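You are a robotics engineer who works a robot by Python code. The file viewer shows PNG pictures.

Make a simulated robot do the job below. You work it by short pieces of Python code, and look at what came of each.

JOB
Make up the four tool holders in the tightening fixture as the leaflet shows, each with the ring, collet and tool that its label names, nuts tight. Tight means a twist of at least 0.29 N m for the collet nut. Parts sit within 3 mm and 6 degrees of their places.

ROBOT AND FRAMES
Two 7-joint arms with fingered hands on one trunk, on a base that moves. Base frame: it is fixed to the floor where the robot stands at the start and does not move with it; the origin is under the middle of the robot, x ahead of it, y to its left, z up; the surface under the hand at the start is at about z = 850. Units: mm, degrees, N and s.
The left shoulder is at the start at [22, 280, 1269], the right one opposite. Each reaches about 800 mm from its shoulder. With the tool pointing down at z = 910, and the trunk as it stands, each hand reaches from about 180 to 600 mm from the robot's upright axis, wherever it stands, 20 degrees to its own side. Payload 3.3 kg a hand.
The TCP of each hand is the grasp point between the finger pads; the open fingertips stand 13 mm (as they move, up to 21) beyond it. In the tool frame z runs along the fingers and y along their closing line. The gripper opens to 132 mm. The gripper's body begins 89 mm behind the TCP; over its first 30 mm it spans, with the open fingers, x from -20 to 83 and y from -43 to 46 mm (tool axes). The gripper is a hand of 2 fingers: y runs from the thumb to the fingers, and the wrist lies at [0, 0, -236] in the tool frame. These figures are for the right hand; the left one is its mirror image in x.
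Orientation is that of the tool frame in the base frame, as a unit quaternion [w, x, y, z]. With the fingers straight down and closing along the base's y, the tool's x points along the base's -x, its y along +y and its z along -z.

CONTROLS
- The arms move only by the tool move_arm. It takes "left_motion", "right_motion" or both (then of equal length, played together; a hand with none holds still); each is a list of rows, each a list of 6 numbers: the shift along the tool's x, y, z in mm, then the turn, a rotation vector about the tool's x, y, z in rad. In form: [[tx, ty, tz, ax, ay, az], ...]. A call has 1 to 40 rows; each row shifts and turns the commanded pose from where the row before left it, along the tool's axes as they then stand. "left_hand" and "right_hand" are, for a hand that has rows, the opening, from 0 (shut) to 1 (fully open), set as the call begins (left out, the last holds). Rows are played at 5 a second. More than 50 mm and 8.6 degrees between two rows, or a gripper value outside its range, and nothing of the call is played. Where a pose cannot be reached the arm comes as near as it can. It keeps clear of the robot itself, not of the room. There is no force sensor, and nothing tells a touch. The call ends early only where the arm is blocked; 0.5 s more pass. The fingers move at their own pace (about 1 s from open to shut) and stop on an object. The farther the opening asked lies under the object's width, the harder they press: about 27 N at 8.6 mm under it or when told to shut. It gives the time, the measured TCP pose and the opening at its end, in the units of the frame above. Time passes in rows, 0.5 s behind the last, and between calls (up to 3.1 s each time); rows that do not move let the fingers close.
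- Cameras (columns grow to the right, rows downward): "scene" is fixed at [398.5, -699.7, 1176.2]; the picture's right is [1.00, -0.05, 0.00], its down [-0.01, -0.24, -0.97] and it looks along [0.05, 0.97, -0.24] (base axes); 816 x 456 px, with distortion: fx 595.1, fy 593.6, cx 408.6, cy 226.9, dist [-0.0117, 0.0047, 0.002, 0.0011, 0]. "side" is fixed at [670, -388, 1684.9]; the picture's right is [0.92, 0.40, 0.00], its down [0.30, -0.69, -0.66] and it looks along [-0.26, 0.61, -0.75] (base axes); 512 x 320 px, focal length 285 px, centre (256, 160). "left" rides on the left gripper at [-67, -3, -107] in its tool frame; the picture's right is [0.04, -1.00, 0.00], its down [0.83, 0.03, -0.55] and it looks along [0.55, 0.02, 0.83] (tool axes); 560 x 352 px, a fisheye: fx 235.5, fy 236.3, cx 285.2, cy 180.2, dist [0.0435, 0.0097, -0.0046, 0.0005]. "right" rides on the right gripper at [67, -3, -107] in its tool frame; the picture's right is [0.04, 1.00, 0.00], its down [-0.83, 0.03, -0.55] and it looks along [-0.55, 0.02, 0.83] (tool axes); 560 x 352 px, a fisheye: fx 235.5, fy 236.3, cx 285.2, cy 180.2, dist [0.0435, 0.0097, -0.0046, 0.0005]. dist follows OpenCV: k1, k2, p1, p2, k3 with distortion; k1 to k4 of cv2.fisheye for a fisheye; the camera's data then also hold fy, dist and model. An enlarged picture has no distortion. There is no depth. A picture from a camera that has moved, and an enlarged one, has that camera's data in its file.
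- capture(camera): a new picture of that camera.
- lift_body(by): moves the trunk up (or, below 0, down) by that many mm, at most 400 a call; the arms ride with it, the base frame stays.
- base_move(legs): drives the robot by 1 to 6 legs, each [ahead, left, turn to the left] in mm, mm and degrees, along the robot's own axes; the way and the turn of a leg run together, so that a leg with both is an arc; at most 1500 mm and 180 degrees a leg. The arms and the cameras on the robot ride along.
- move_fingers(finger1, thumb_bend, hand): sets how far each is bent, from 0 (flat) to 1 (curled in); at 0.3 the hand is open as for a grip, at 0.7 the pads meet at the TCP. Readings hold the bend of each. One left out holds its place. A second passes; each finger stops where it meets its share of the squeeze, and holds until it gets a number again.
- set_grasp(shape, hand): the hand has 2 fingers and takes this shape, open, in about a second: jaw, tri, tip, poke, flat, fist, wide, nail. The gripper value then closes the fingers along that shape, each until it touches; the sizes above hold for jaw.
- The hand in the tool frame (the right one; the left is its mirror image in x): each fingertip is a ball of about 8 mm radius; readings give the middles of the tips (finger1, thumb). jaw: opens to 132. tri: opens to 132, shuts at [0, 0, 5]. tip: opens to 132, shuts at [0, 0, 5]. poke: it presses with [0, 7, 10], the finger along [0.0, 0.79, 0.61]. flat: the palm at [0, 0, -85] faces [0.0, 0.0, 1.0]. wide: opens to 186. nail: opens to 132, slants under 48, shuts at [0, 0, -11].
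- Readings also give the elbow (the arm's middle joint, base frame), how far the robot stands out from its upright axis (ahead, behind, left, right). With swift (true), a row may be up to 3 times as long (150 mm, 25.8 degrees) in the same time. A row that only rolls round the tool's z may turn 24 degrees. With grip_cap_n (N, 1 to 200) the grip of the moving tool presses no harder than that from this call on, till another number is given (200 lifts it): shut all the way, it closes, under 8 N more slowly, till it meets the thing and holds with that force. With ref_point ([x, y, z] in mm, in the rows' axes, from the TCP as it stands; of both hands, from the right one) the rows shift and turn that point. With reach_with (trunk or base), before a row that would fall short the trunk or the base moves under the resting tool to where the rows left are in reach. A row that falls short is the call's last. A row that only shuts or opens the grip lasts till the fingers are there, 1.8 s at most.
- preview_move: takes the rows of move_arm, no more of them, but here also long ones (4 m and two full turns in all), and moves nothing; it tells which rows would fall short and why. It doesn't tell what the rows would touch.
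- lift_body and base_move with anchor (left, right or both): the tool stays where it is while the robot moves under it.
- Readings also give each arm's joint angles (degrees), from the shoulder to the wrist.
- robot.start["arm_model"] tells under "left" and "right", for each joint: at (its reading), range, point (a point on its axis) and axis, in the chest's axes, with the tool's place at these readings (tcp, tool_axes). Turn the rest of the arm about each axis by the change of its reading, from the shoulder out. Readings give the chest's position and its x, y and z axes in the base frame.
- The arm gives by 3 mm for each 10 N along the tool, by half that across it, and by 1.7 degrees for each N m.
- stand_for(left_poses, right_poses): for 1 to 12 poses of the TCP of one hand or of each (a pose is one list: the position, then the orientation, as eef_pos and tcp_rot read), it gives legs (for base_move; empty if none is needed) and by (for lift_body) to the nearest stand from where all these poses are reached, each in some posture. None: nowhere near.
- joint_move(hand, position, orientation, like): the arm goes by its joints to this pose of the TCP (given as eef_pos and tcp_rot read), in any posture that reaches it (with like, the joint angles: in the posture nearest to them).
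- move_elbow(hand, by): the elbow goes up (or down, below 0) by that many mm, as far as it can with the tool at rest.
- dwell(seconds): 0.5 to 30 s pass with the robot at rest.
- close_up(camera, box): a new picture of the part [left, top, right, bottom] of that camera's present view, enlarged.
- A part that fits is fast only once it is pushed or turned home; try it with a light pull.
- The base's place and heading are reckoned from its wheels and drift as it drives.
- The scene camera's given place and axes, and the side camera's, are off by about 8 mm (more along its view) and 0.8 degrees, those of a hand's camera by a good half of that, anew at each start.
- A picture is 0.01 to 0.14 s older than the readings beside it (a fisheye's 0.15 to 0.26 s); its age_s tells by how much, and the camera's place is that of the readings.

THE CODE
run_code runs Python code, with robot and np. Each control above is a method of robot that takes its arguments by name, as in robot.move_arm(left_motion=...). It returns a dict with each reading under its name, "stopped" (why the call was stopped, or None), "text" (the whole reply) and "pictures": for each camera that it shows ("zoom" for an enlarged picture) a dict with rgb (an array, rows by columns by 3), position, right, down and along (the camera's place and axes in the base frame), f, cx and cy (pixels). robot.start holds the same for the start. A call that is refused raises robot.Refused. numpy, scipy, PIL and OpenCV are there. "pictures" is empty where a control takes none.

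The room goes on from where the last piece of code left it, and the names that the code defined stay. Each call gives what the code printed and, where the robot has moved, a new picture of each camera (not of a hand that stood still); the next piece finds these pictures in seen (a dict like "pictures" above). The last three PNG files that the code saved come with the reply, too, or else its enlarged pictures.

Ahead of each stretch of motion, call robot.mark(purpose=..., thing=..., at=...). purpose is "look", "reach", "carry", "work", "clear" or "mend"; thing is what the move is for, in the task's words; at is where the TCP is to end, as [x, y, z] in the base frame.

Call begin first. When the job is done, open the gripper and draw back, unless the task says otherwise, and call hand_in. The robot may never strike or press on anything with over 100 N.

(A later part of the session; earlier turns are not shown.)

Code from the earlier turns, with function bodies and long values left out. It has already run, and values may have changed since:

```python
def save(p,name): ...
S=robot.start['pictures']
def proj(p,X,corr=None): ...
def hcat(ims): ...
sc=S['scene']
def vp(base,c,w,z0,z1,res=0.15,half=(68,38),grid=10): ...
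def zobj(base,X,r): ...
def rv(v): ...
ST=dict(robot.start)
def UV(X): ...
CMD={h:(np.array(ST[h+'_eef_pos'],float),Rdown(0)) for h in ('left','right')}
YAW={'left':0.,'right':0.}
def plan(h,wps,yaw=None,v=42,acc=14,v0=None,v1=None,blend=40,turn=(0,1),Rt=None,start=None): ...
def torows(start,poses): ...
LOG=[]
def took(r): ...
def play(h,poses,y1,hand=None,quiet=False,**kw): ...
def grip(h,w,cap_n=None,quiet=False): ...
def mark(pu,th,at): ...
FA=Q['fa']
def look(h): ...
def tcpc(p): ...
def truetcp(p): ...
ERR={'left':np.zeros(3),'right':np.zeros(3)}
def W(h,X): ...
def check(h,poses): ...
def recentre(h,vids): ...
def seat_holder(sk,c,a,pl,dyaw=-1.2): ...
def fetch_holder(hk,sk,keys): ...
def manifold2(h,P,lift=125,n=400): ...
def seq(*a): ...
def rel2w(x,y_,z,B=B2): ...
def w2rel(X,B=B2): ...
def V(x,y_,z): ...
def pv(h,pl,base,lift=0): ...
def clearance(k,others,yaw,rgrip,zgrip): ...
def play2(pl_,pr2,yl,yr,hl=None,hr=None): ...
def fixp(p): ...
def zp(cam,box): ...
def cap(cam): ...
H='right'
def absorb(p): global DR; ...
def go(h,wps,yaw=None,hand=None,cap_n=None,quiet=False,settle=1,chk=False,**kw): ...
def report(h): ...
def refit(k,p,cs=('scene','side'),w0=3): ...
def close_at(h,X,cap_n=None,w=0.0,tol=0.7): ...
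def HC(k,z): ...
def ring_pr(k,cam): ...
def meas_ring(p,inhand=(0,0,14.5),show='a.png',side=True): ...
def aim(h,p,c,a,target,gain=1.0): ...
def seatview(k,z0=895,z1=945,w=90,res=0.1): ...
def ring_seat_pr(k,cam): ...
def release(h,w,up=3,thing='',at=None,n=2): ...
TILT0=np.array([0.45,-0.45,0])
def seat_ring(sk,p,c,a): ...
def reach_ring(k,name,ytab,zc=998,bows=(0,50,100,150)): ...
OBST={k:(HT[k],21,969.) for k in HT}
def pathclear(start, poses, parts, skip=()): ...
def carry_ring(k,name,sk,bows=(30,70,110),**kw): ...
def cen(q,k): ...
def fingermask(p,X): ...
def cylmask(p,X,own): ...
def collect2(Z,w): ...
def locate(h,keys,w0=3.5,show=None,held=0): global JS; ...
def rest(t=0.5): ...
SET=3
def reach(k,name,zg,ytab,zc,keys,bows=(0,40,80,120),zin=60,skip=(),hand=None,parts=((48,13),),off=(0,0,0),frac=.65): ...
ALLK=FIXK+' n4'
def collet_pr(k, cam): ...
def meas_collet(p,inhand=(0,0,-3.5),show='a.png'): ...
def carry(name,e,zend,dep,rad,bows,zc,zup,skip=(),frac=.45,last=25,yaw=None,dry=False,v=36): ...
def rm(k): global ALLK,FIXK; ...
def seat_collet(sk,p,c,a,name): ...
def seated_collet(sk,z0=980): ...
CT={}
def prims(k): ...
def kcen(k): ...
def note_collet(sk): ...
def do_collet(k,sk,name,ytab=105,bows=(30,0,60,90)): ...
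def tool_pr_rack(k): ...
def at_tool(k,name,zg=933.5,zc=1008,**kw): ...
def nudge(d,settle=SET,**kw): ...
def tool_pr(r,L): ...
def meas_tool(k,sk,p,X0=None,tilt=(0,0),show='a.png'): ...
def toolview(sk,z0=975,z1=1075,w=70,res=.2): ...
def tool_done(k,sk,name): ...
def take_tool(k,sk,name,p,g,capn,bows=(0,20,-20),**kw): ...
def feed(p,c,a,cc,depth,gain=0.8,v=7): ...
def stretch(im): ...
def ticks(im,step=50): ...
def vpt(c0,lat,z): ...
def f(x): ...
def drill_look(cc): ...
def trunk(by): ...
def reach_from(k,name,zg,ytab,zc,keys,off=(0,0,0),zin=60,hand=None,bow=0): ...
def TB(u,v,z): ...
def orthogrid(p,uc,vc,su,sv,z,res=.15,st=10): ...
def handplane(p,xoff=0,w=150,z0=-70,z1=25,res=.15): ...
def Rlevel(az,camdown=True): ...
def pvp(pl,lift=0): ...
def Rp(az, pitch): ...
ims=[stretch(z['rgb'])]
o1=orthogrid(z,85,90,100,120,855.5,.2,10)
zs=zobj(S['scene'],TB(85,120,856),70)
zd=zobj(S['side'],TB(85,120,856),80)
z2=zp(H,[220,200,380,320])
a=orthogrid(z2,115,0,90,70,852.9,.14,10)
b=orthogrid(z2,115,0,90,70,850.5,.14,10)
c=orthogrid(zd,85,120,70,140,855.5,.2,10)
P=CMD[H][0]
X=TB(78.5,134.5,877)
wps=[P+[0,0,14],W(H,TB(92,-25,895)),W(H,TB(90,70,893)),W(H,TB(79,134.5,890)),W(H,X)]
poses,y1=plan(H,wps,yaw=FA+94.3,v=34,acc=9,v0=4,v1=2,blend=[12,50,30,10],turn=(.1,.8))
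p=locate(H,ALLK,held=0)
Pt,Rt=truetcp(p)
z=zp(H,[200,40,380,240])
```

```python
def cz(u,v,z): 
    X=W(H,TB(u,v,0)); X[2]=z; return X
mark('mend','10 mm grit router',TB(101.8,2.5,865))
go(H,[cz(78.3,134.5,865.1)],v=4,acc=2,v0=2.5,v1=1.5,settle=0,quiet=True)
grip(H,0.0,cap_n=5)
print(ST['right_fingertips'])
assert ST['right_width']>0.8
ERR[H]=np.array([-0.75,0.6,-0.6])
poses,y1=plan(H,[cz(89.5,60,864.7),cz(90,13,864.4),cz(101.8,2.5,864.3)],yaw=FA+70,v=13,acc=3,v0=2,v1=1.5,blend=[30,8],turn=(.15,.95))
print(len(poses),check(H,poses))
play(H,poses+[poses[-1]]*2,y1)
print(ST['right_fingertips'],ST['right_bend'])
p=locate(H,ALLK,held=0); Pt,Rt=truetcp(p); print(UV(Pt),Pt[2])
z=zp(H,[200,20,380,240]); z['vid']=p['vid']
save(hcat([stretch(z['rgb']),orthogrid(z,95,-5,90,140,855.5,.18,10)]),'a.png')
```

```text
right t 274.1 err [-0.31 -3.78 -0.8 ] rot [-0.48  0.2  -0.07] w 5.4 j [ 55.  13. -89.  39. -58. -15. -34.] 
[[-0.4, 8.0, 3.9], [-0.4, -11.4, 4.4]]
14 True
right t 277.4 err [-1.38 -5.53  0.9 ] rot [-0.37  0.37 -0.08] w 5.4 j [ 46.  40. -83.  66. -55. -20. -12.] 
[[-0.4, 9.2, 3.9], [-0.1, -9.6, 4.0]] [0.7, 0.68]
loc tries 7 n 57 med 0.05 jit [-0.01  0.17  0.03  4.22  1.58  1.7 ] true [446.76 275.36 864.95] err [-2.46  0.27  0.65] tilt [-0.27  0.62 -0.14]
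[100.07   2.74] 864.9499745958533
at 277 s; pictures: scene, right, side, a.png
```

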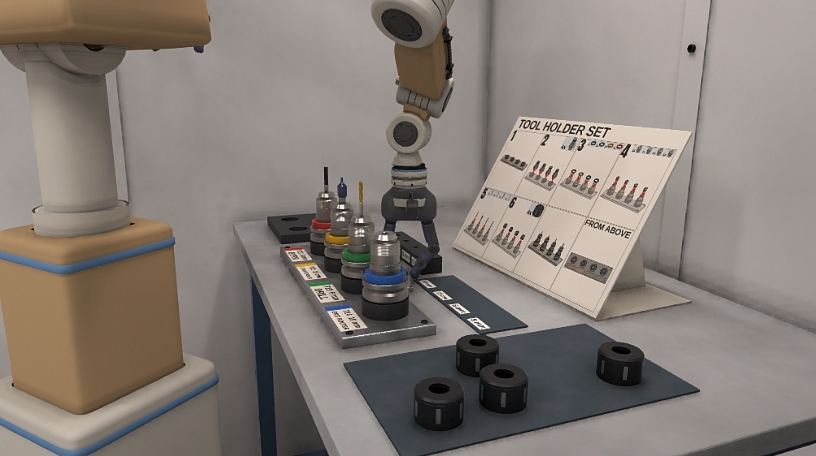

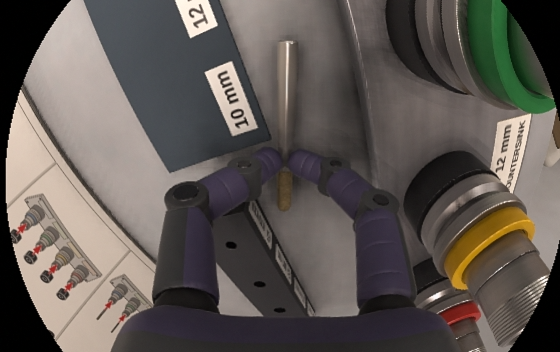

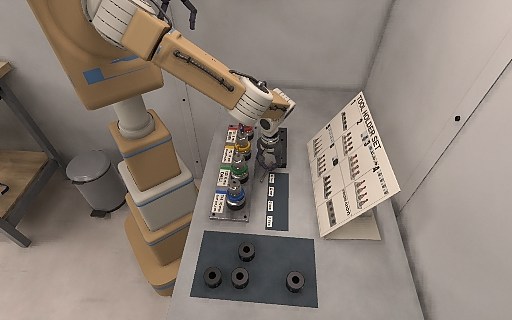

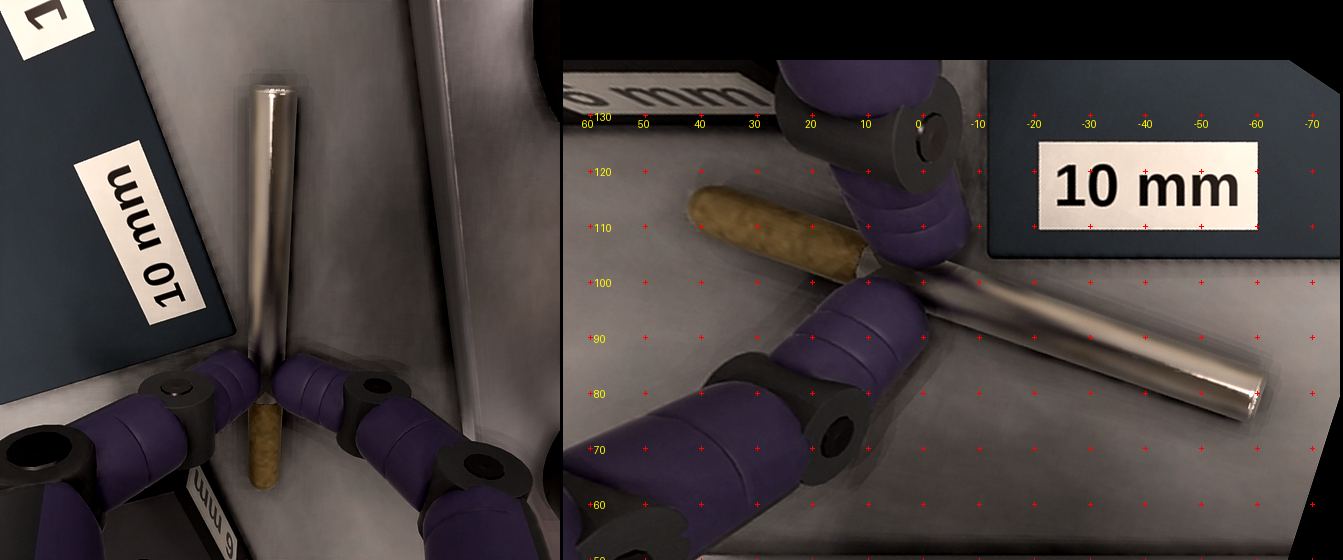

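```python
mark('mend','10 mm grit router',TB(101.5,5.5,850))
P,R=CMD[H]
play(H,[(P+[-0.8,0,0.5],R),(P+[-1.2,0,1.0],R),(P+[-1.2,0,1.5],R)],YAW[H],0.11,quiet=True,grip_cap_n=200)
ERR[H]=np.array([-0.9,0.5,-0.6])
go(H,[CMD[H][0]+[0,0,20],W(H,TB(122,0,899))],v=14,acc=5,v0=3,v1=3,blend=12,settle=0,quiet=True)
r=robot.set_grasp(shape='nail',hand='right'); took(r); print(ST['right_fingertips'],ST['right_width'])
P=CMD[H][0]; X=W(H,TB(101.5,5.5,880))
poses=[(P+(X-P)*f,R) for f in (0.0,0.02,0.08,0.2,0.4,0.65,0.88,1,1,1,1)]
play(H,poses,YAW[H],hand=20/132)
print(ST['right_fingertips'],ST['right_bend'])
p=locate(H,ALLK,held=0); Pt,Rt=truetcp(p); print(UV(Pt),Pt[2])
z=zp(H,[200,20,380,240]); z['vid']=p['vid']
save(hcat([stretch(z['rgb']),orthogrid(z,95,-5,90,140,855.5,.18,10)]),'a.png')
save(hcat([handplane(p,0,150,-70,25,.17),vp(sc,Pt[:2],130,850,950,.18,(60,36),10)]),'b.png')
```

```text
[[-0.2, 71.8, 4.8], [-0.2, -72.5, 4.7]] 121.4
right t 285.9 err [-0.86 -4.77 -0.3 ] rot [-0.53  0.21 -0.08] w 20.1 j [ 48.  41. -82.  70. -58. -22. -10.] 
[[-0.1, 17.6, -11.3], [-0.8, -18.4, -11.2]] [0.7, 0.53]
loc tries 7 n 47 med 0.03 jit [-0.04  0.15 -0.    4.    2.44  2.07] true [446.17 279.   880.28] err [-1.96  1.06 -0.32] tilt [-0.37  0.43 -0.07]
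[100.68   6.37] 880.2778390268224
at 286 s; pictures: scene, right, side, a.png, b.png
```

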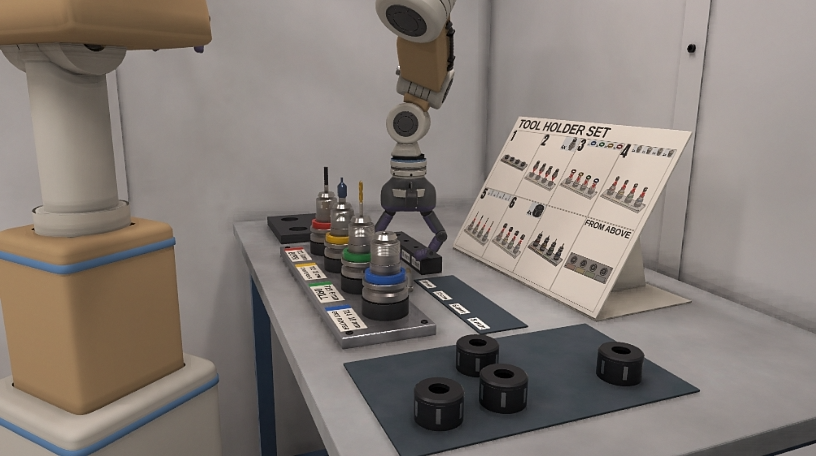

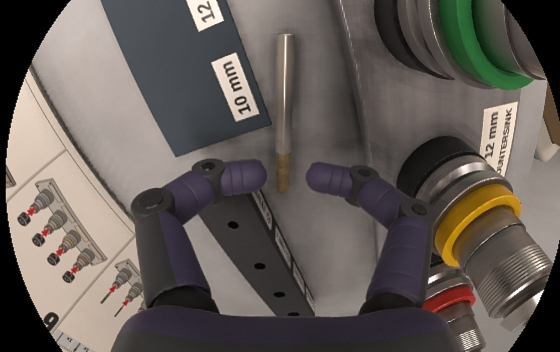

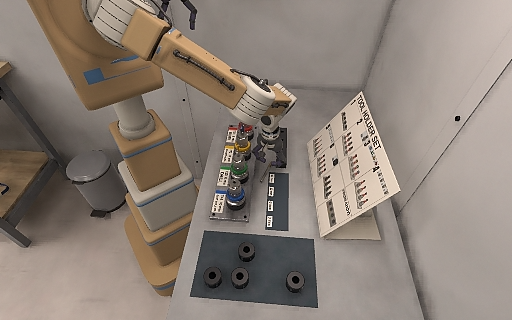

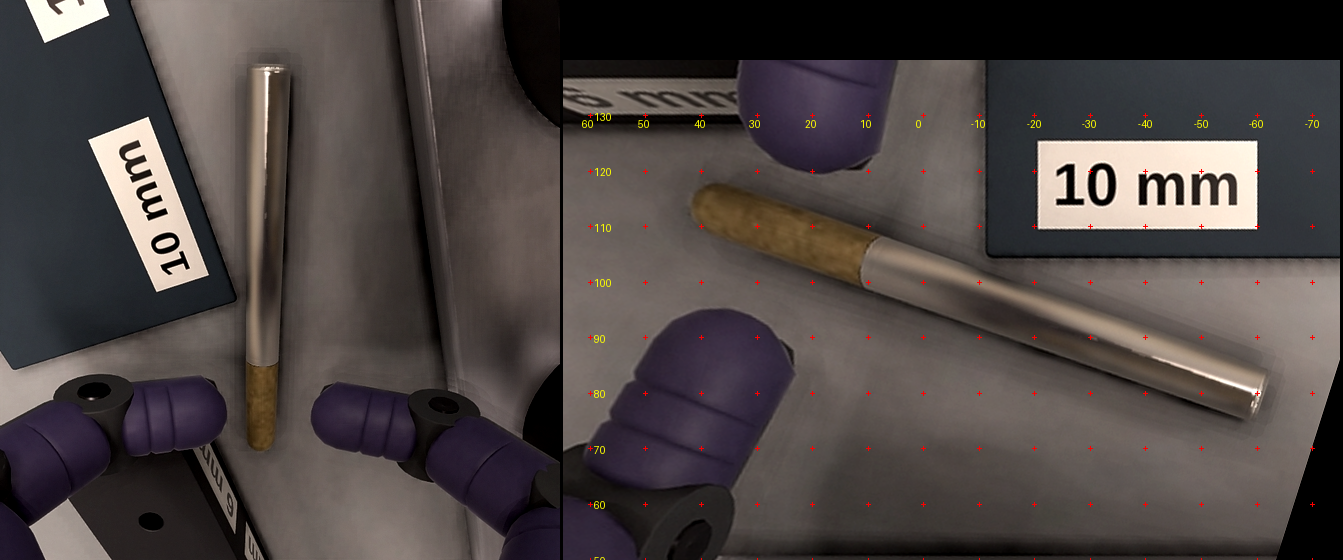

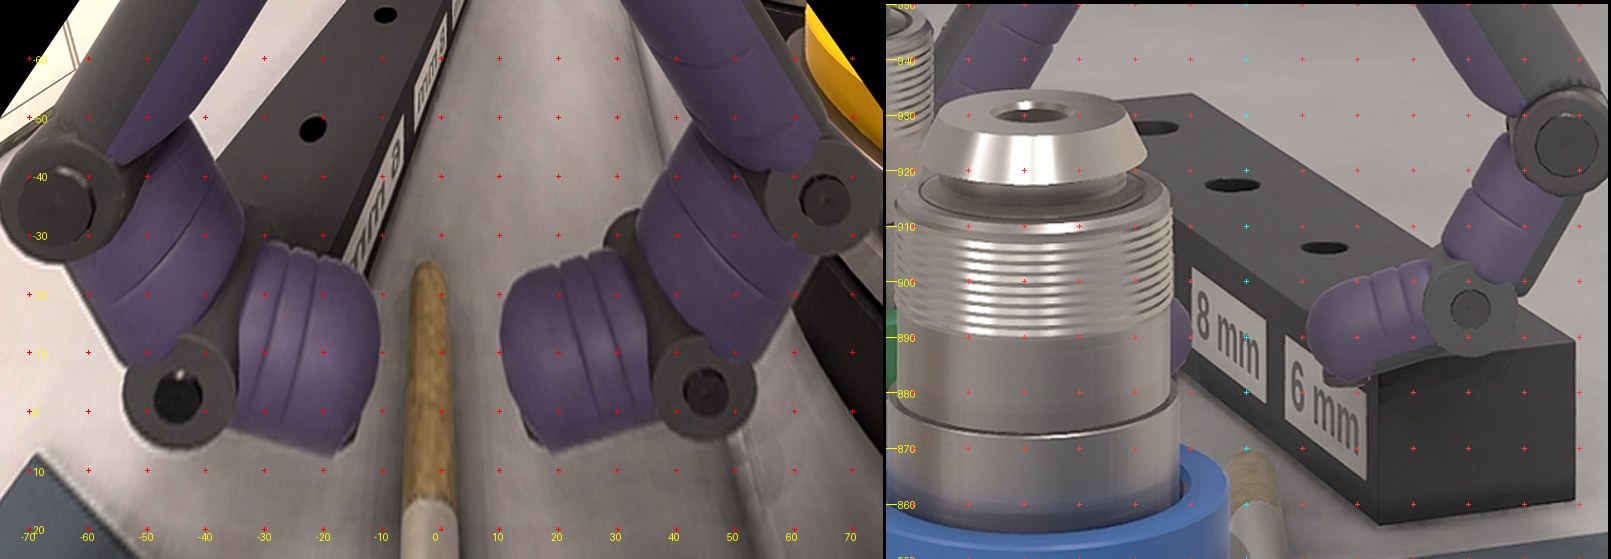

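```python
X=TB(102.5,6.4,847.8)
mark('mend','10 mm grit router',X)
go(H,[W(H,TB(102.5,6.4,866)),W(H,X)],yaw=FA+71,v=8,acc=3,v0=3,v1=1.5,blend=5,turn=(0,.6),settle=1)
grip(H,0.0,cap_n=5)
print(ST['right_fingertips'],ST['right_bend'])
P,R=CMD[H]; play(H,[(P,R)]*1,YAW[H])
print(ST['right_fingertips'],ST['right_bend'])
p=locate(H,ALLK,held=0); Pt,Rt=truetcp(p); print(UV(Pt),Pt[2])
z=zp(H,[200,20,380,240]); z['vid']=p['vid']
save(hcat([stretch(z['rgb']),handplane(p,0,80,-40,25,.12)]),'a.png')
zd=zobj(S['side'],Pt,50)
save(hcat([stretch(zd['rgb']),vp(sc,Pt[:2],90,845,905,.13,(60,36),10)]),'b.png')
```

```text
right t 287.5 err [ 1.02 -5.91 -1.32] rot [-0.61  0.29 -0.19] w 20.1 j [ 46.  36. -84.  60. -53. -19. -16.] 
right t 288.8 err [ 0.92 -5.81 -1.22] rot [-0.61  0.13 -0.19] w 6.4 j [ 46.  36. -84.  60. -53. -19. -16.] 
[[-0.2, 8.3, -12.5], [0.5, -11.8, -11.4]] [0.74, 0.58]
right t 289.1 err [ 0.92 -5.81 -1.22] rot [-0.61  0.13 -0.19] w 6.4 j [ 46.  36. -84.  60. -53. -19. -16.] 
[[-0.2, 8.3, -12.5], [0.5, -11.8, -11.4]] [0.74, 0.58]
loc tries 7 n 51 med 0.04 jit [-0.07  0.05  0.06  4.14  2.23  2.2 ] true [448.59 278.55 847.88] err [-1.25  0.01 -0.24] tilt [-0.42  0.29 -0.26]
[102.83   5.17] 847.8835633096747
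at 289 s; pictures: scene, right, side, a.png, b.png
```

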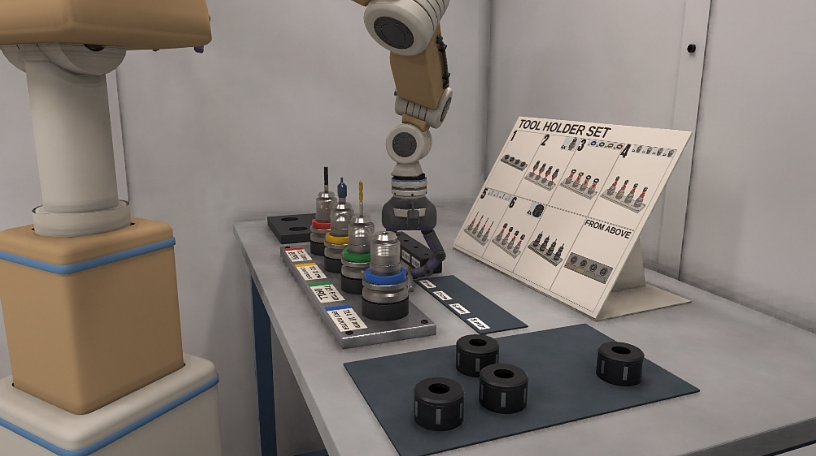

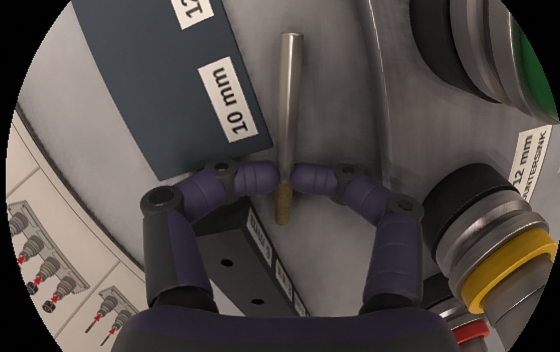

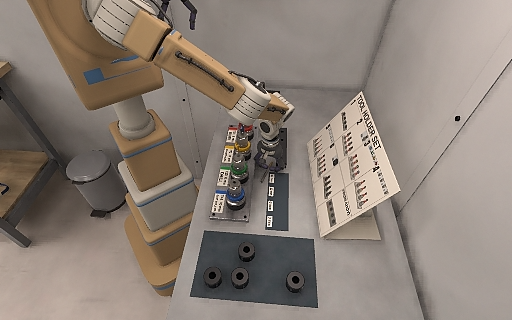

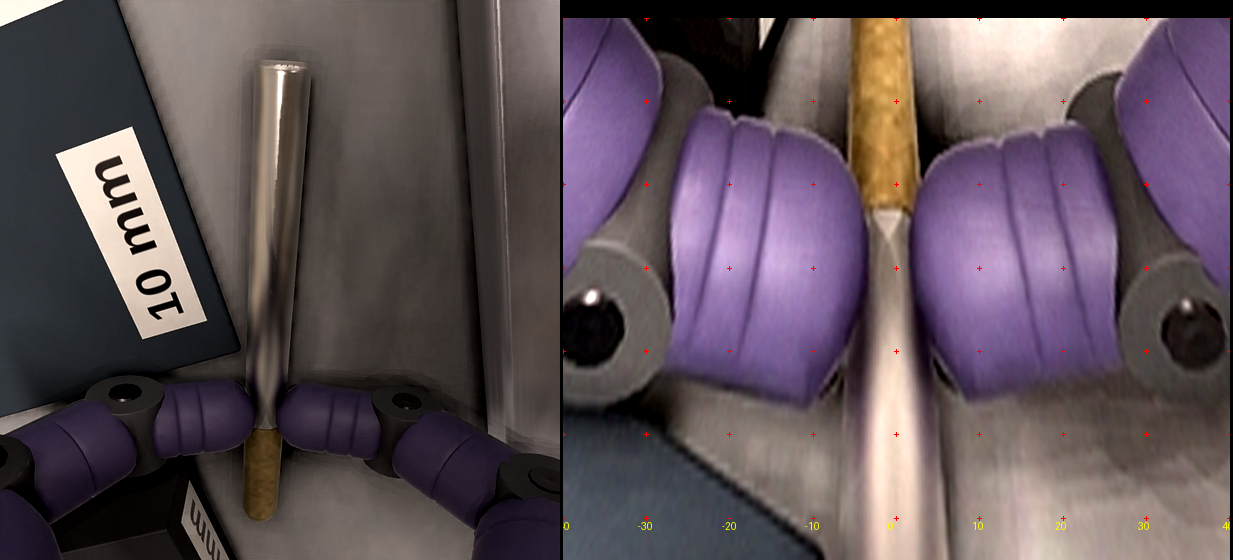

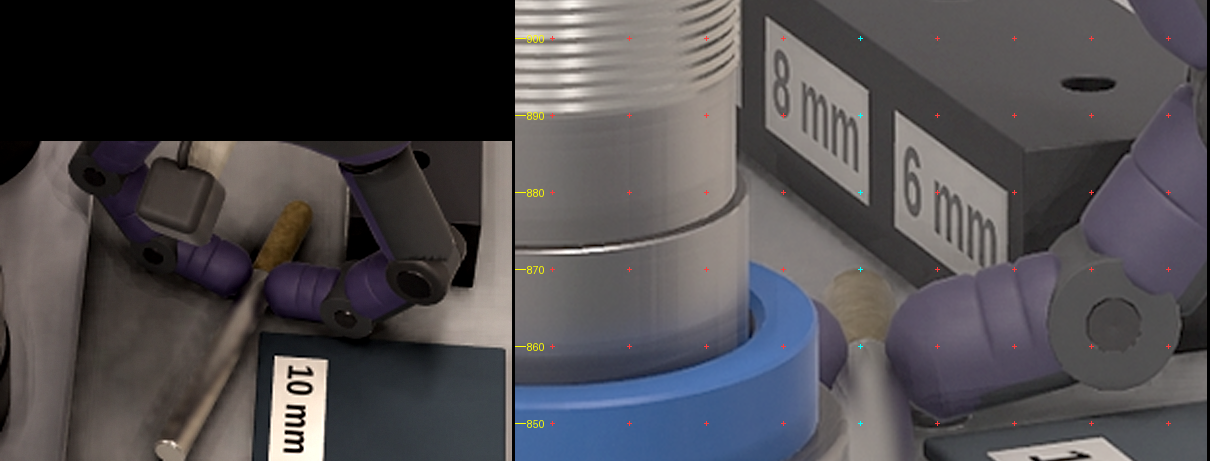

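```python
P,R=CMD[H]
play(H,[(P+[0,0,z],R) for z in (3,7.5,12,12,12,12)],YAW[H])
print(ST['right_fingertips'],ST['right_bend'])
p=locate(H,ALLK,held=0); Pt,Rt=truetcp(p); print(UV(Pt),Pt[2])
z=zp(H,[200,20,380,240]); z['vid']=p['vid']
save(hcat([stretch(z['rgb']),handplane(p,0,80,-40,25,.12)]),'a.png')
zd=zobj(S['side'],Pt,60)
save(hcat([stretch(zd['rgb']),vp(sc,Pt[:2],90,830,905,.13,(60,36),10)]),'b.png')
```

```text
right t 290.4 err [-0.37 -4.4  -0.22] rot [-0.61  0.13 -0.19] w 6.0 j [ 46.  38. -83.  64. -55. -20. -14.] 
[[0.0, 9.2, -10.9], [-0.5, -11.2, -13.0]] [0.74, 0.88]
loc tries 7 n 45 med 0.04 jit [-0.03  0.11  0.01  2.81  1.66  1.28] true [448.35 278.42 859.59] err [-1.49 -0.12 -0.53] tilt [-0.47  0.31 -0.2 ]
[102.56   5.13] 859.5876341202933
at 290 s; pictures: scene, right, side, a.png, b.png
```

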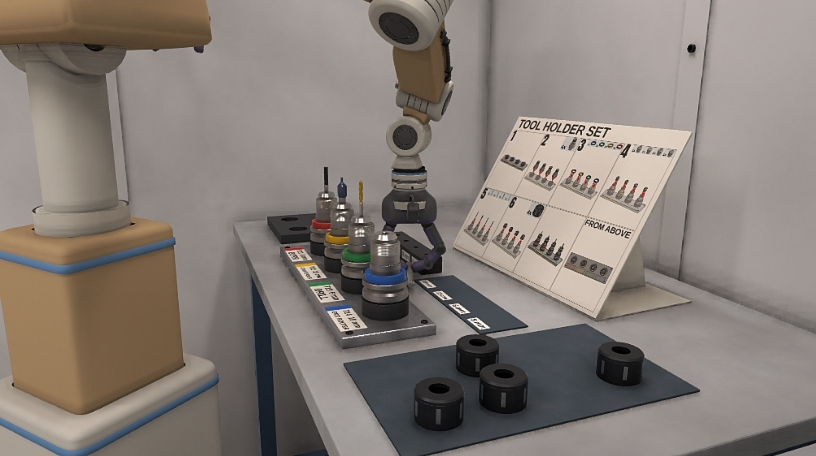

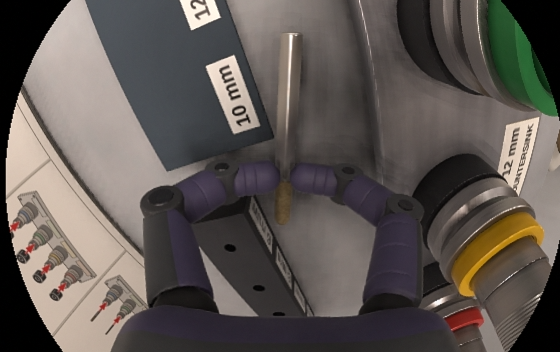

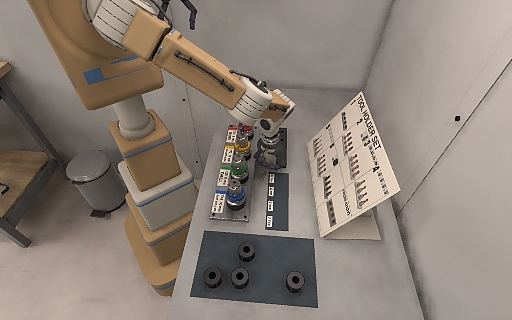

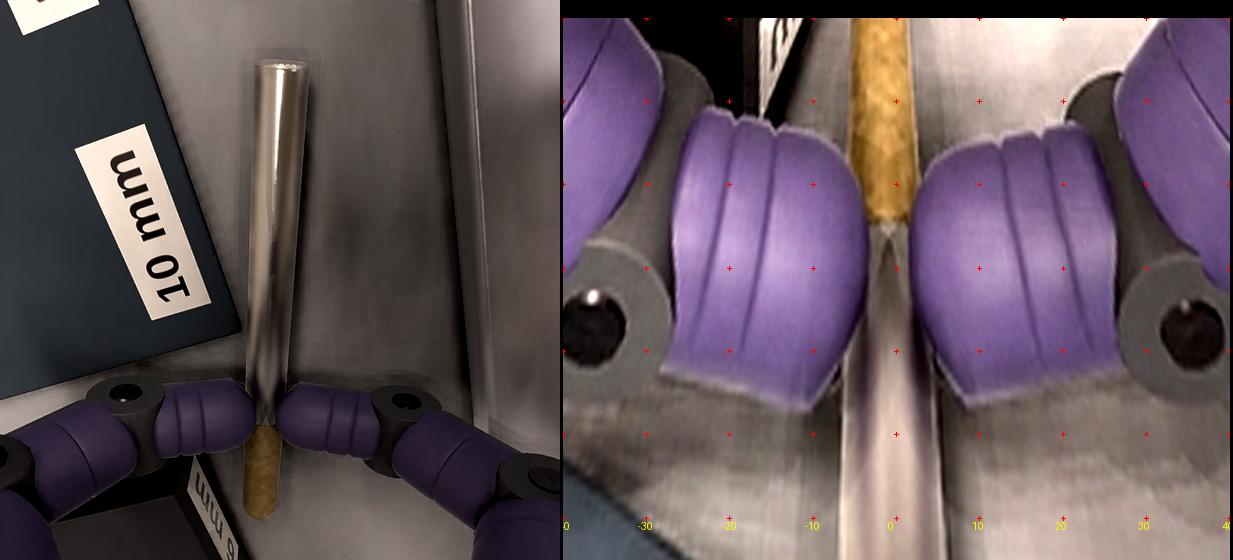

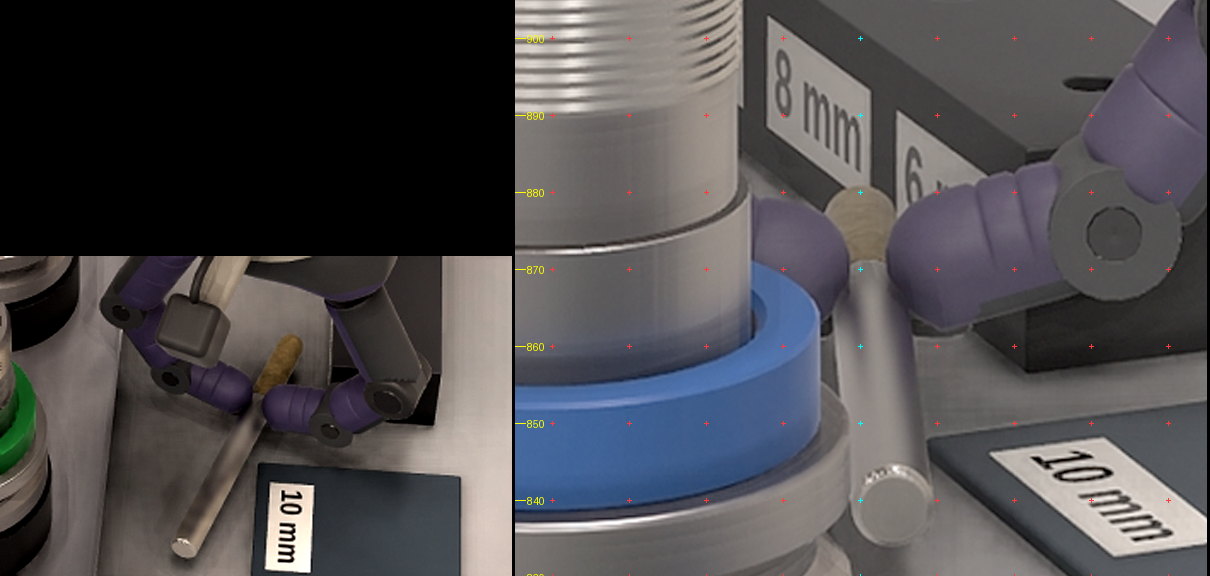

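```python
h0=handplane(p,0,40,-25,15,.08); s0=vp(sc,Pt[:2],50,830,885,.11,(60,36),10)
rest(3.0); print(ST['right_fingertips'],ST['right_width'])
p=locate(H,ALLK,held=0); Pt1,Rt=truetcp(p)
h1=handplane(p,0,40,-25,15,.08); s1_=vp(sc,Pt[:2],50,830,885,.11,(60,36),10)
save(hcat([h0,h1]),'a.png'); save(hcat([s0,s1_]),'b.png')
```

```text
[[0.0, 9.2, -10.9], [-0.5, -11.2, -13.0]] 6.0
loc tries 7 n 47 med 0.04 jit [-0.03  0.17  0.01  2.75  1.52  1.35] true [448.26 278.43 859.45] err [-1.58 -0.11 -0.68] tilt [-0.48  0.36 -0.16]
at 293 s; pictures: scene, side, a.png, b.png
```

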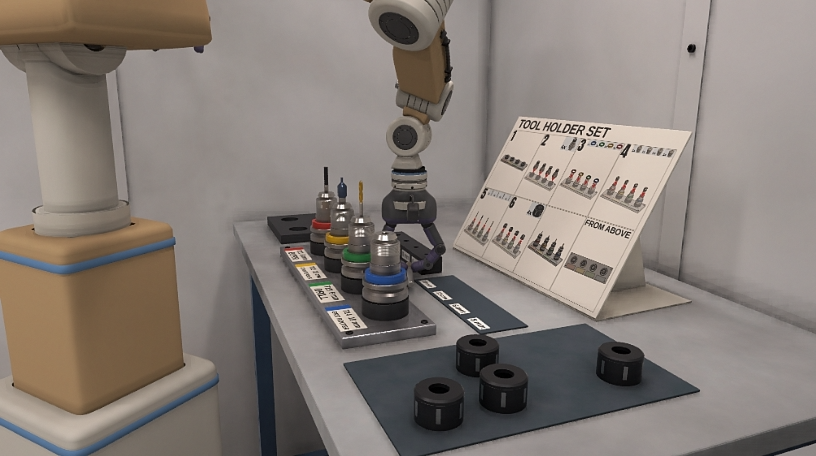

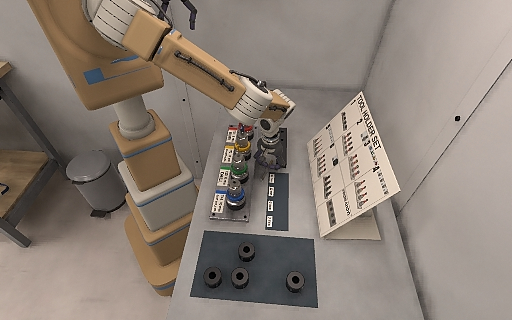

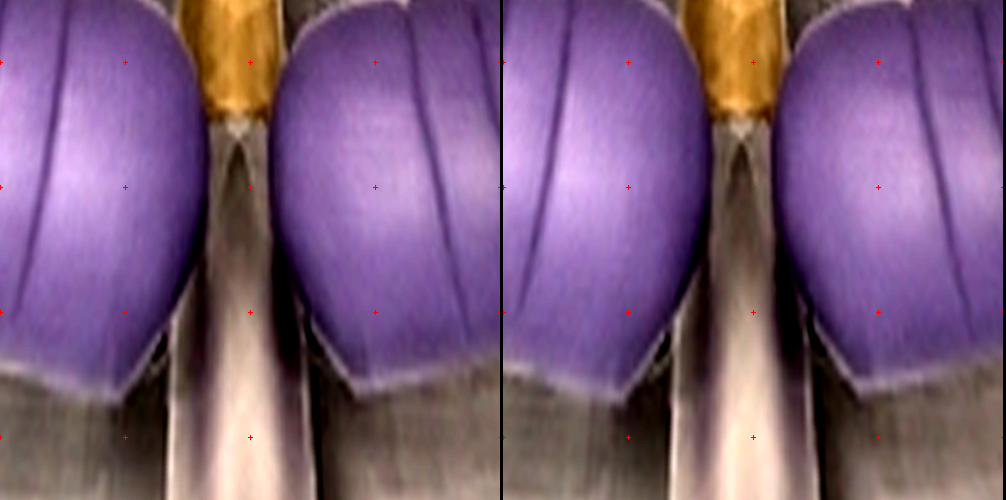

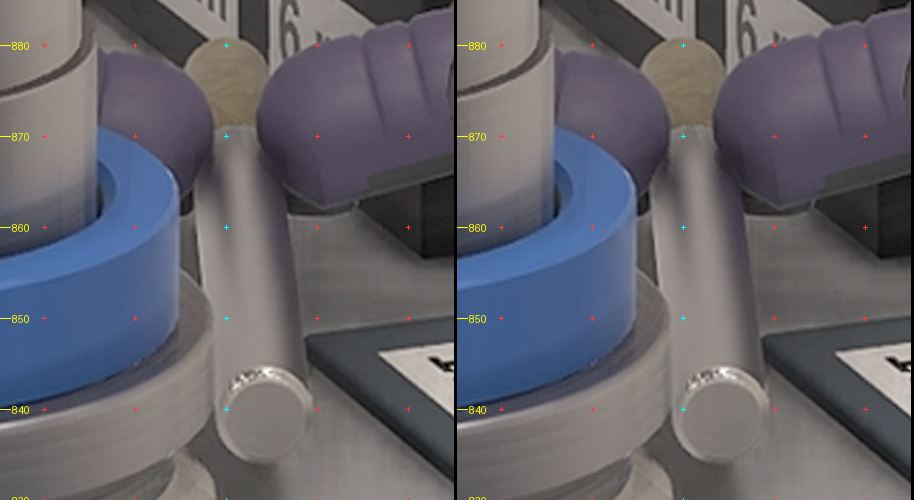

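```python
from scipy.interpolate import PchipInterpolator
def handpts():
    pts=[]
    prof=[(3,-2),(20,-4),(42,-10),(52,-28),(62,-45),(54,-68),(46,-90),(10,-20),(30,-25),(42,-45),(25,-85)]
    for y,z in prof:
        for s in(1,-1):
            for x in(-11,11): pts.append((x,s*y,z))
    for x in(-22,22):
        for y in(-46,-23,0,23,46):
            for z in(-89,-115,-138): pts.append((x,y,z))
    for x in(40,60,83):
        for y in(-22,0,22):
            for z in(-89,-107,-128): pts.append((x,y,z))
    for a in np.radians(range(0,360,30)):
        for z in(-150,-180,-210,-240,-275): pts.append((50*np.cos(a),50*np.sin(a),z))
    return np.array(pts,float)
HP=handpts(); RP=np.array([(x,-1,-6.3) for x in np.linspace(-39,69,10)])
def envdist(X):
    d={}
    for k,(c,r,top) in OBST.items():
        d[k]=np.maximum(np.linalg.norm(X[:,:2]-c,axis=1)-r,X[:,2]-top).min()
    uv=np.array([UV(x) for x in X])
    def box(u0,u1,v0,v1,top): return np.max([u0-uv[:,0],uv[:,0]-u1,v0-uv[:,1],uv[:,1]-v1,X[:,2]-top],0).min()
    d['plate']=box(-78,49.6,-227,227,866.3); d['block']=box(130,170,14,214,880); d['leaf']=box(262,500,-260,160,1150)
    k=min(d,key=d.get); return round(float(d[k]),1),k
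def keypath(keys,n):
    keys=np.array(keys,float); t=keys[:,0]; f=PchipInterpolator(t,keys[:,1:])
    out=[]
    for a in f(np.linspace(t[0],t[-1],n+1)[1:]): out.append((W(H,TB(*a[:3])),rv(TILT0)@Rp(a[3],a[4])))
    return out
AZ=25
u0,v0=UV(CT['s4']); ue,ve=u0+6.3*np.cos(np.radians(AZ)),v0+6.3*np.sin(np.radians(AZ))
Pc=CMD[H][0]+ERR[H]; us,vs=UV(Pc)
keys=[(0,us,vs,Pc[2],71,0),(1.5,us,vs,Pc[2]+8,71,0),(5,104,-3,900,70,1),(12,122,-95,985,58,22),(19,85,-165,1055,40,62),(25,ue+6,ve+2,1064,AZ+1,88),(28,ue,ve,1057,AZ,90)]
poses=keypath(keys,28)
rows=np.array(torows(CMD[H],poses)); print(np.linalg.norm(rows[:,:3],axis=1).round(0),np.degrees(np.linalg.norm(rows[:,3:],axis=1)).round(1))
for P,R in poses: print(envdist(P+ERR[H]+HP@R.T),envdist(P+ERR[H]+RP@R.T),end=' | ')
print(); print(robot.preview_move(right_motion=rows.tolist())['text'][:700])
Pe,Re=poses[-1]
print(robot.preview_move(right_motion=torows(CMD[H],poses+[(Pe-[0,0,z],Re) for z in (20,40,66)]))['text'][:700])
print(envdist(Pe+ERR[H]-[0,0,64]+HP@Re.T))
```

```text
[ 5.  7.  9. 10. 11. 13. 16. 19. 21. 21. 20. 17. 17. 18. 19. 18. 16. 13.  9. 10. 14. 16. 15. 12.  7.  3.  3.  4.] [0.  0.  0.3 0.5 0.6 1.3 2.4 3.2 3.9 4.3 4.5 4.5 5.  6.  6.6 6.9 6.9 6.6 5.9 5.8 6.2 6.  5.3 4.  2.3 1.1 0.8 0.3]
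(5.1, 'block') (13.9, 'block') | (5.2, 'block') (13.9, 'block') | (6.9, 'block') (13.5, 'block') | (13.9, 'block') (16.6, 'block') | (22.3, 'block') (26.4, 'block') | (28.8, 's2f') (36.9, 'block') | (37.4, 's3f') (48.5, 'block') | (33.6, 's3f') (60.7, 'block') | (33.0, 's3') (69.2, 's4f') | (33.4, 's3') (63.6, 's4f') | (37.3, 's3') (59.8, 's4f') | (42.2, 's3') (57.0, 's4f') | (51.4, 's3') (53.8, 's4f') | (59.4, 's4') (50.0, 's4f') | (56.2, 's4') (55.3, 's4f') | (55.3, 's4') (55.0, 's4') | (53.9, 's4') (51.5, 's4') | (48.8, 's4') (47.5, 's4') | (42.2, 's4') (42.2, 's4') | (38.5, 's4') (33.8, 's4') | (39.2, 's4') (22.4, 's4') | (40.3, 's4') (15.1, 's4') | (48.2, 's4') (15.1, 's4') | (53.1, 's4') (15.2, 's4') | (55.1, 's4f') (15.2, 's4') | (52.6, 's4f') (14.0, 's4') | (49.0, 's4f') (11.4, 's4') | (49.8, 's4f') (7.9, 's4') | 
every row is in reach
right fingertips at the last pose, as now bent (base frame): [[395.0, 96.0, 1058.0], [408.0, 81.0, 1058.0]]
every row is in reach
right fingertips at the last pose, as now bent (base frame): [[395.0, 95.0, 992.0], [408.0, 80.0, 992.0]]
(1.8, 's4')
at 293 s; pictures: scene, side
```

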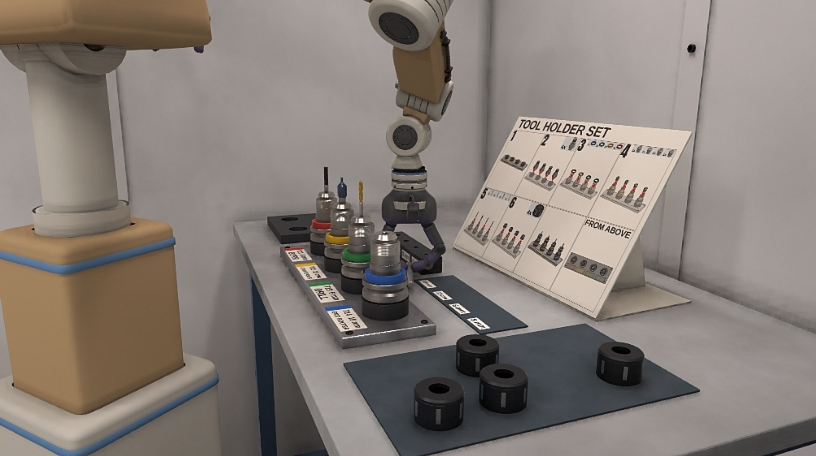

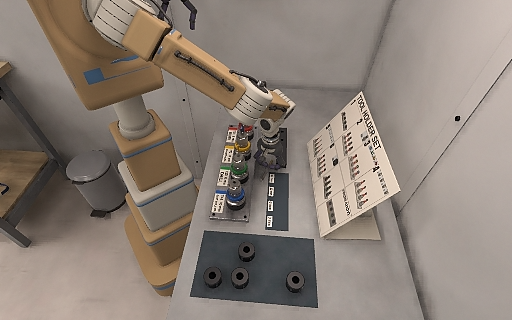

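```python
keys[-1]=(28,ue-2,ve-1,1060,AZ,90); keys[-2]=(25,ue+5,ve+2,1067,AZ+1,88)
poses=keypath(keys,28)
mark('mend','10 mm grit router',TB(ue,ve,993))
play(H,poses+[poses[-1]]*SET,YAW[H])
print(ST['right_fingertips'],ST['right_bend'])
p=look(H)
m=proj(sc,CT['s4']+[0,0,55])[0]; ps_=zp('scene',[*(m-[90,50]),*(m+[90,50])])
zd=zobj(S['side'],CT['s4']+[0,0,50],90)
save(hcat([stretch(ps_['rgb']),stretch(zd['rgb'])]),'a.png')
save(stretch(zp(H,[200,0,380,240])['rgb']),'b.png')
```

```text
right t 299.9 err [ 0.56 -3.77  0.02] rot [-0.42  0.37  0.35] w 0.1 j [-48.  31. -38.  90.  80.  29. -41.] 
[[-0.3, 5.0, -11.0], [-0.3, -7.2, -13.1]] [0.76, 0.87]
at 300 s; pictures: scene, right, side, a.png, b.png
```

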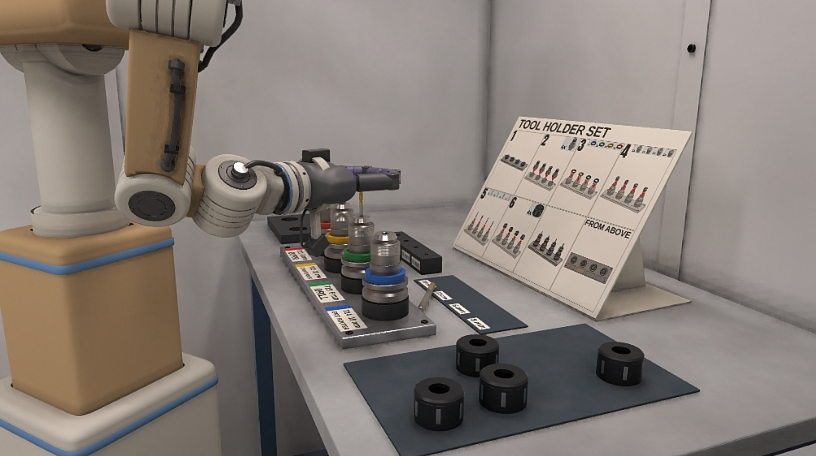

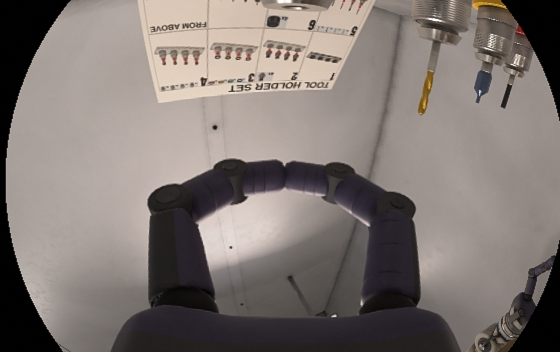

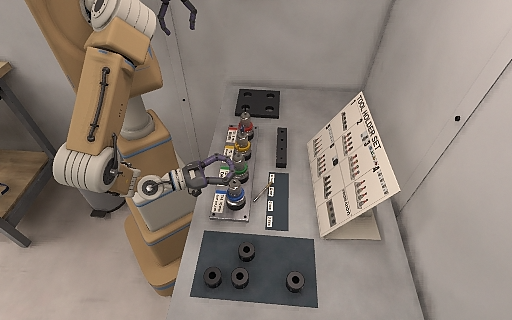

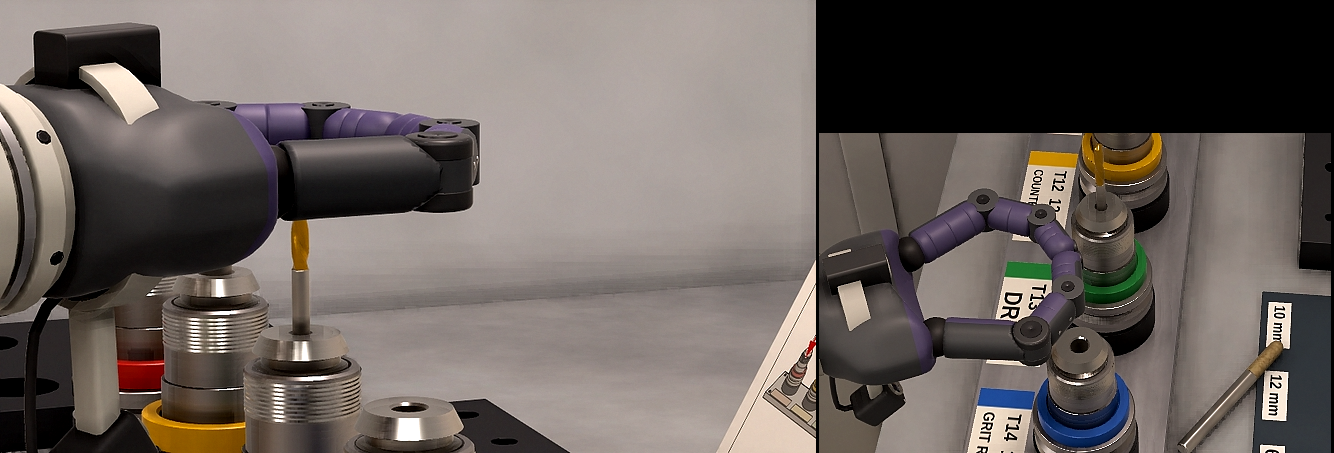

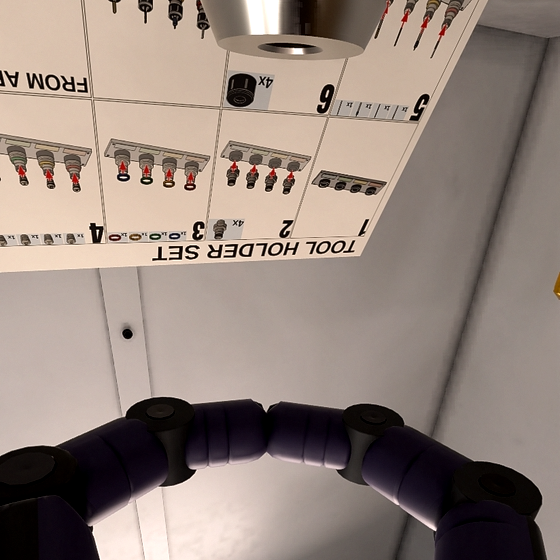

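```python
zd=zobj(S['side'],TB(90,-120,856),75); zs=zobj(S['scene'],TB(90,-120,860),60)
save(hcat([orthogrid(zd,90,-118,120,130,856.3,.2,10),stretch(zs['rgb'])]),'a.png')
save(hcat([toolview(sk,960,1045,60,.2) for sk in ('s1','s2','s3','s4')]),'b.png')
print(LOG[-1][:1500])
```

```text
time_s: 299.9
left_eef_pos: [31.1, 438.2, 1244.9]
left_tcp_rot: [0.0, 0.95, -0.313, 0.0]
left_width: 71.0
left_shape: jaw
left_bend: [0.49, 0.49]
left_fingertips: [[0.2, 43.2, 5.2], [-0.5, -44.2, 5.3]]
left_joint angles: [112.0, 5.5, -86.8, 119.4, -83.5, 21.5, 20.8]
left_elbow: [-127.8, 569.5, 1561.7]
right_eef_pos: [408.4, 95.1, 1060.7]
right_tcp_rot: [0.655, -0.268, 0.654, 0.268]
right_width: 0.1
right_shape: nail
right_bend: [0.76, 0.87]
right_fingertips: [[-0.3, 5.0, -11.0], [-0.3, -7.2, -13.1]]
right_joint angles: [-47.8, 31.4, -38.3, 90.1, 80.2, 29.2, -41.1]
right_elbow: [229.3, -175.9, 1258.1]
right joints allow a turn about the tool's z of: [230.0, -130.0]
trunk travel left (down, up): [-729.0, 32.0]
robot x, y, heading: [-42.3, 177.7, 58.4]
stands out: [364.0, 294.0, 341.0, 495.0]
chest position: [-41.2, 177.1, 1447.7]
chest axes: [[0.5232, 0.8522, -0.0013], [-0.8522, 0.5232, 0.0013], [0.0017, 0.0004, 1.0]]
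at 300 s; pictures: a.png, b.png
```

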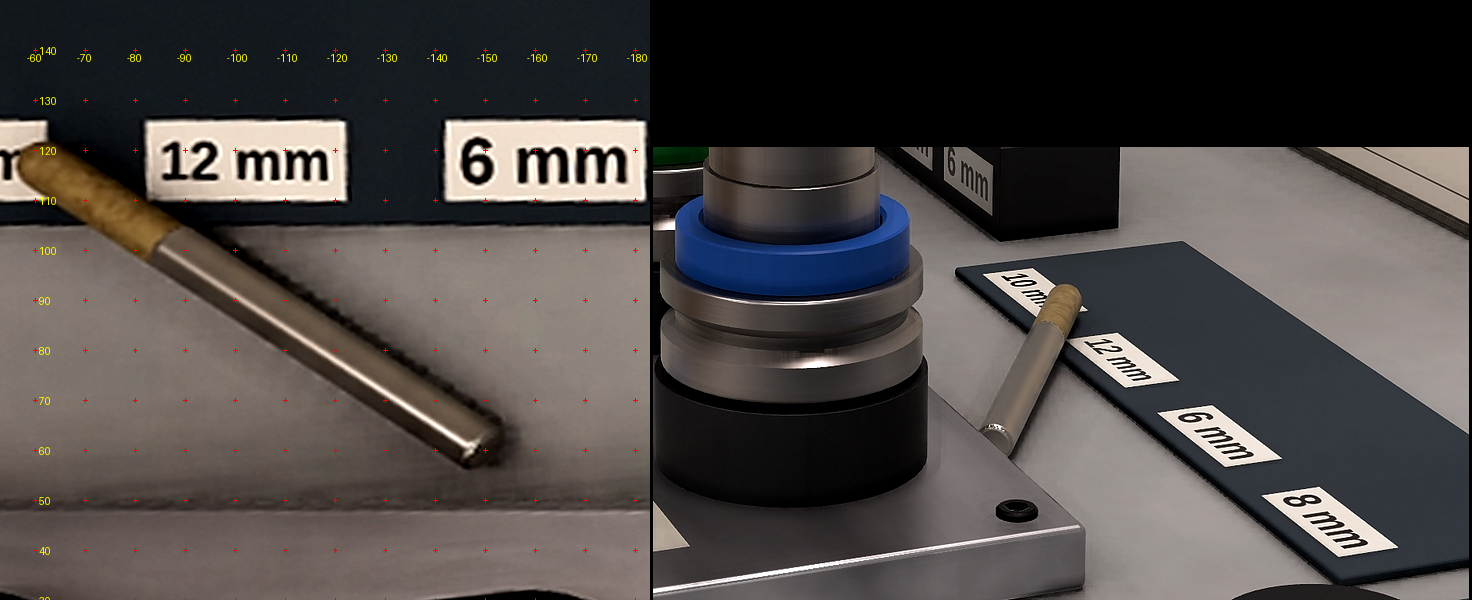

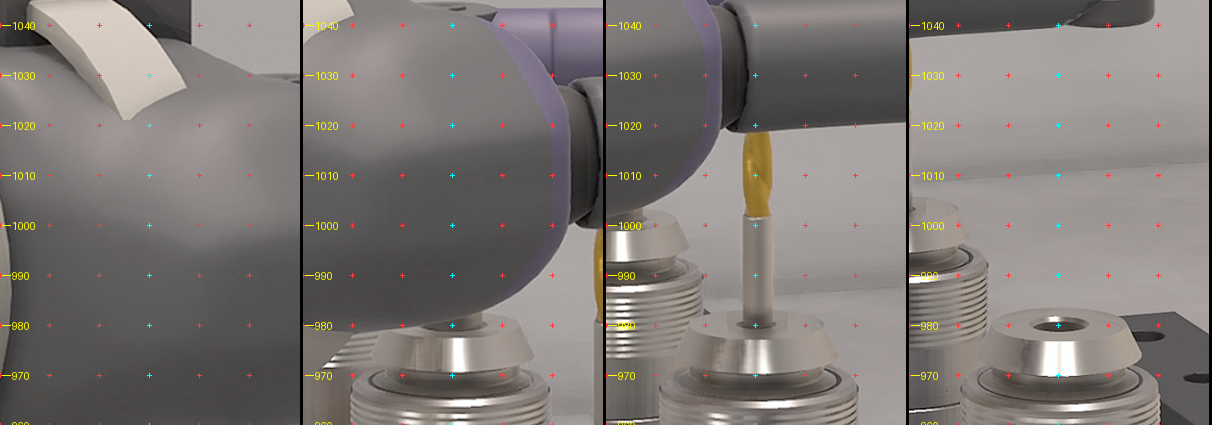

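```python
RA=57.2; RE=np.array([60.3,-149.3]); ra=np.array([np.cos(np.radians(RA)),np.sin(np.radians(RA))]); g=RE+54*ra
ERR[H]=np.array([-1.0,0.2,-0.3])
us,vs=UV(CMD[H][0]+ERR[H]); zs_=CMD[H][0][2]+ERR[H][2]
keys=[(0,us,vs,zs_,AZ,90),(5,45,-160,1050,32,64),(10,92,-130,985,47,28),(14,95,-106,920,RA,2),(16,g[0]+1,g[1],892,RA,0),(18,g[0],g[1],879,RA,0)]
poses=keypath(keys,19)
rows=np.array(torows(CMD[H],poses)); print(np.linalg.norm(rows[:,:3],axis=1).round(0),np.degrees(np.linalg.norm(rows[:,3:],axis=1)).round(1))
HPn=HP.copy()
HPj=np.vstack([[(x,s*y,z) for y,z in ((5,10),(16,14),(25,6),(37,-10),(50,-42),(46,-90)) for s in(1,-1) for x in(-10,10)],HP[44:]])
for P,R in poses: print(envdist(P+ERR[H]+HPj@R.T),end=' | ')
ok=check(H,poses); print(ok)
```

```text
[ 7.  8.  8.  8.  9. 10. 15. 18. 19. 18. 16. 17. 17. 17. 15. 15. 11.  7.  5.] [4.2 4.7 5.1 5.5 5.8 6.3 7.2 7.7 7.9 7.6 7.3 8.2 8.  6.1 2.8 1.2 0.4 0.  0. ]
(54.6, 's4f') | (56.0, 's4') | (55.9, 's4') | (51.8, 's4') | (51.9, 's4') | (50.4, 's4') | (43.6, 's4') | (42.7, 's4') | (44.4, 's4') | (42.9, 's4') | (43.1, 's4') | (42.3, 's4') | (39.4, 's4') | (33.0, 's4') | (22.4, 's4') | (9.6, 's4') | (6.3, 's4') | (5.7, 's4') | (5.2, 's4') | True
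at 300 s; pictures: scene, side
```

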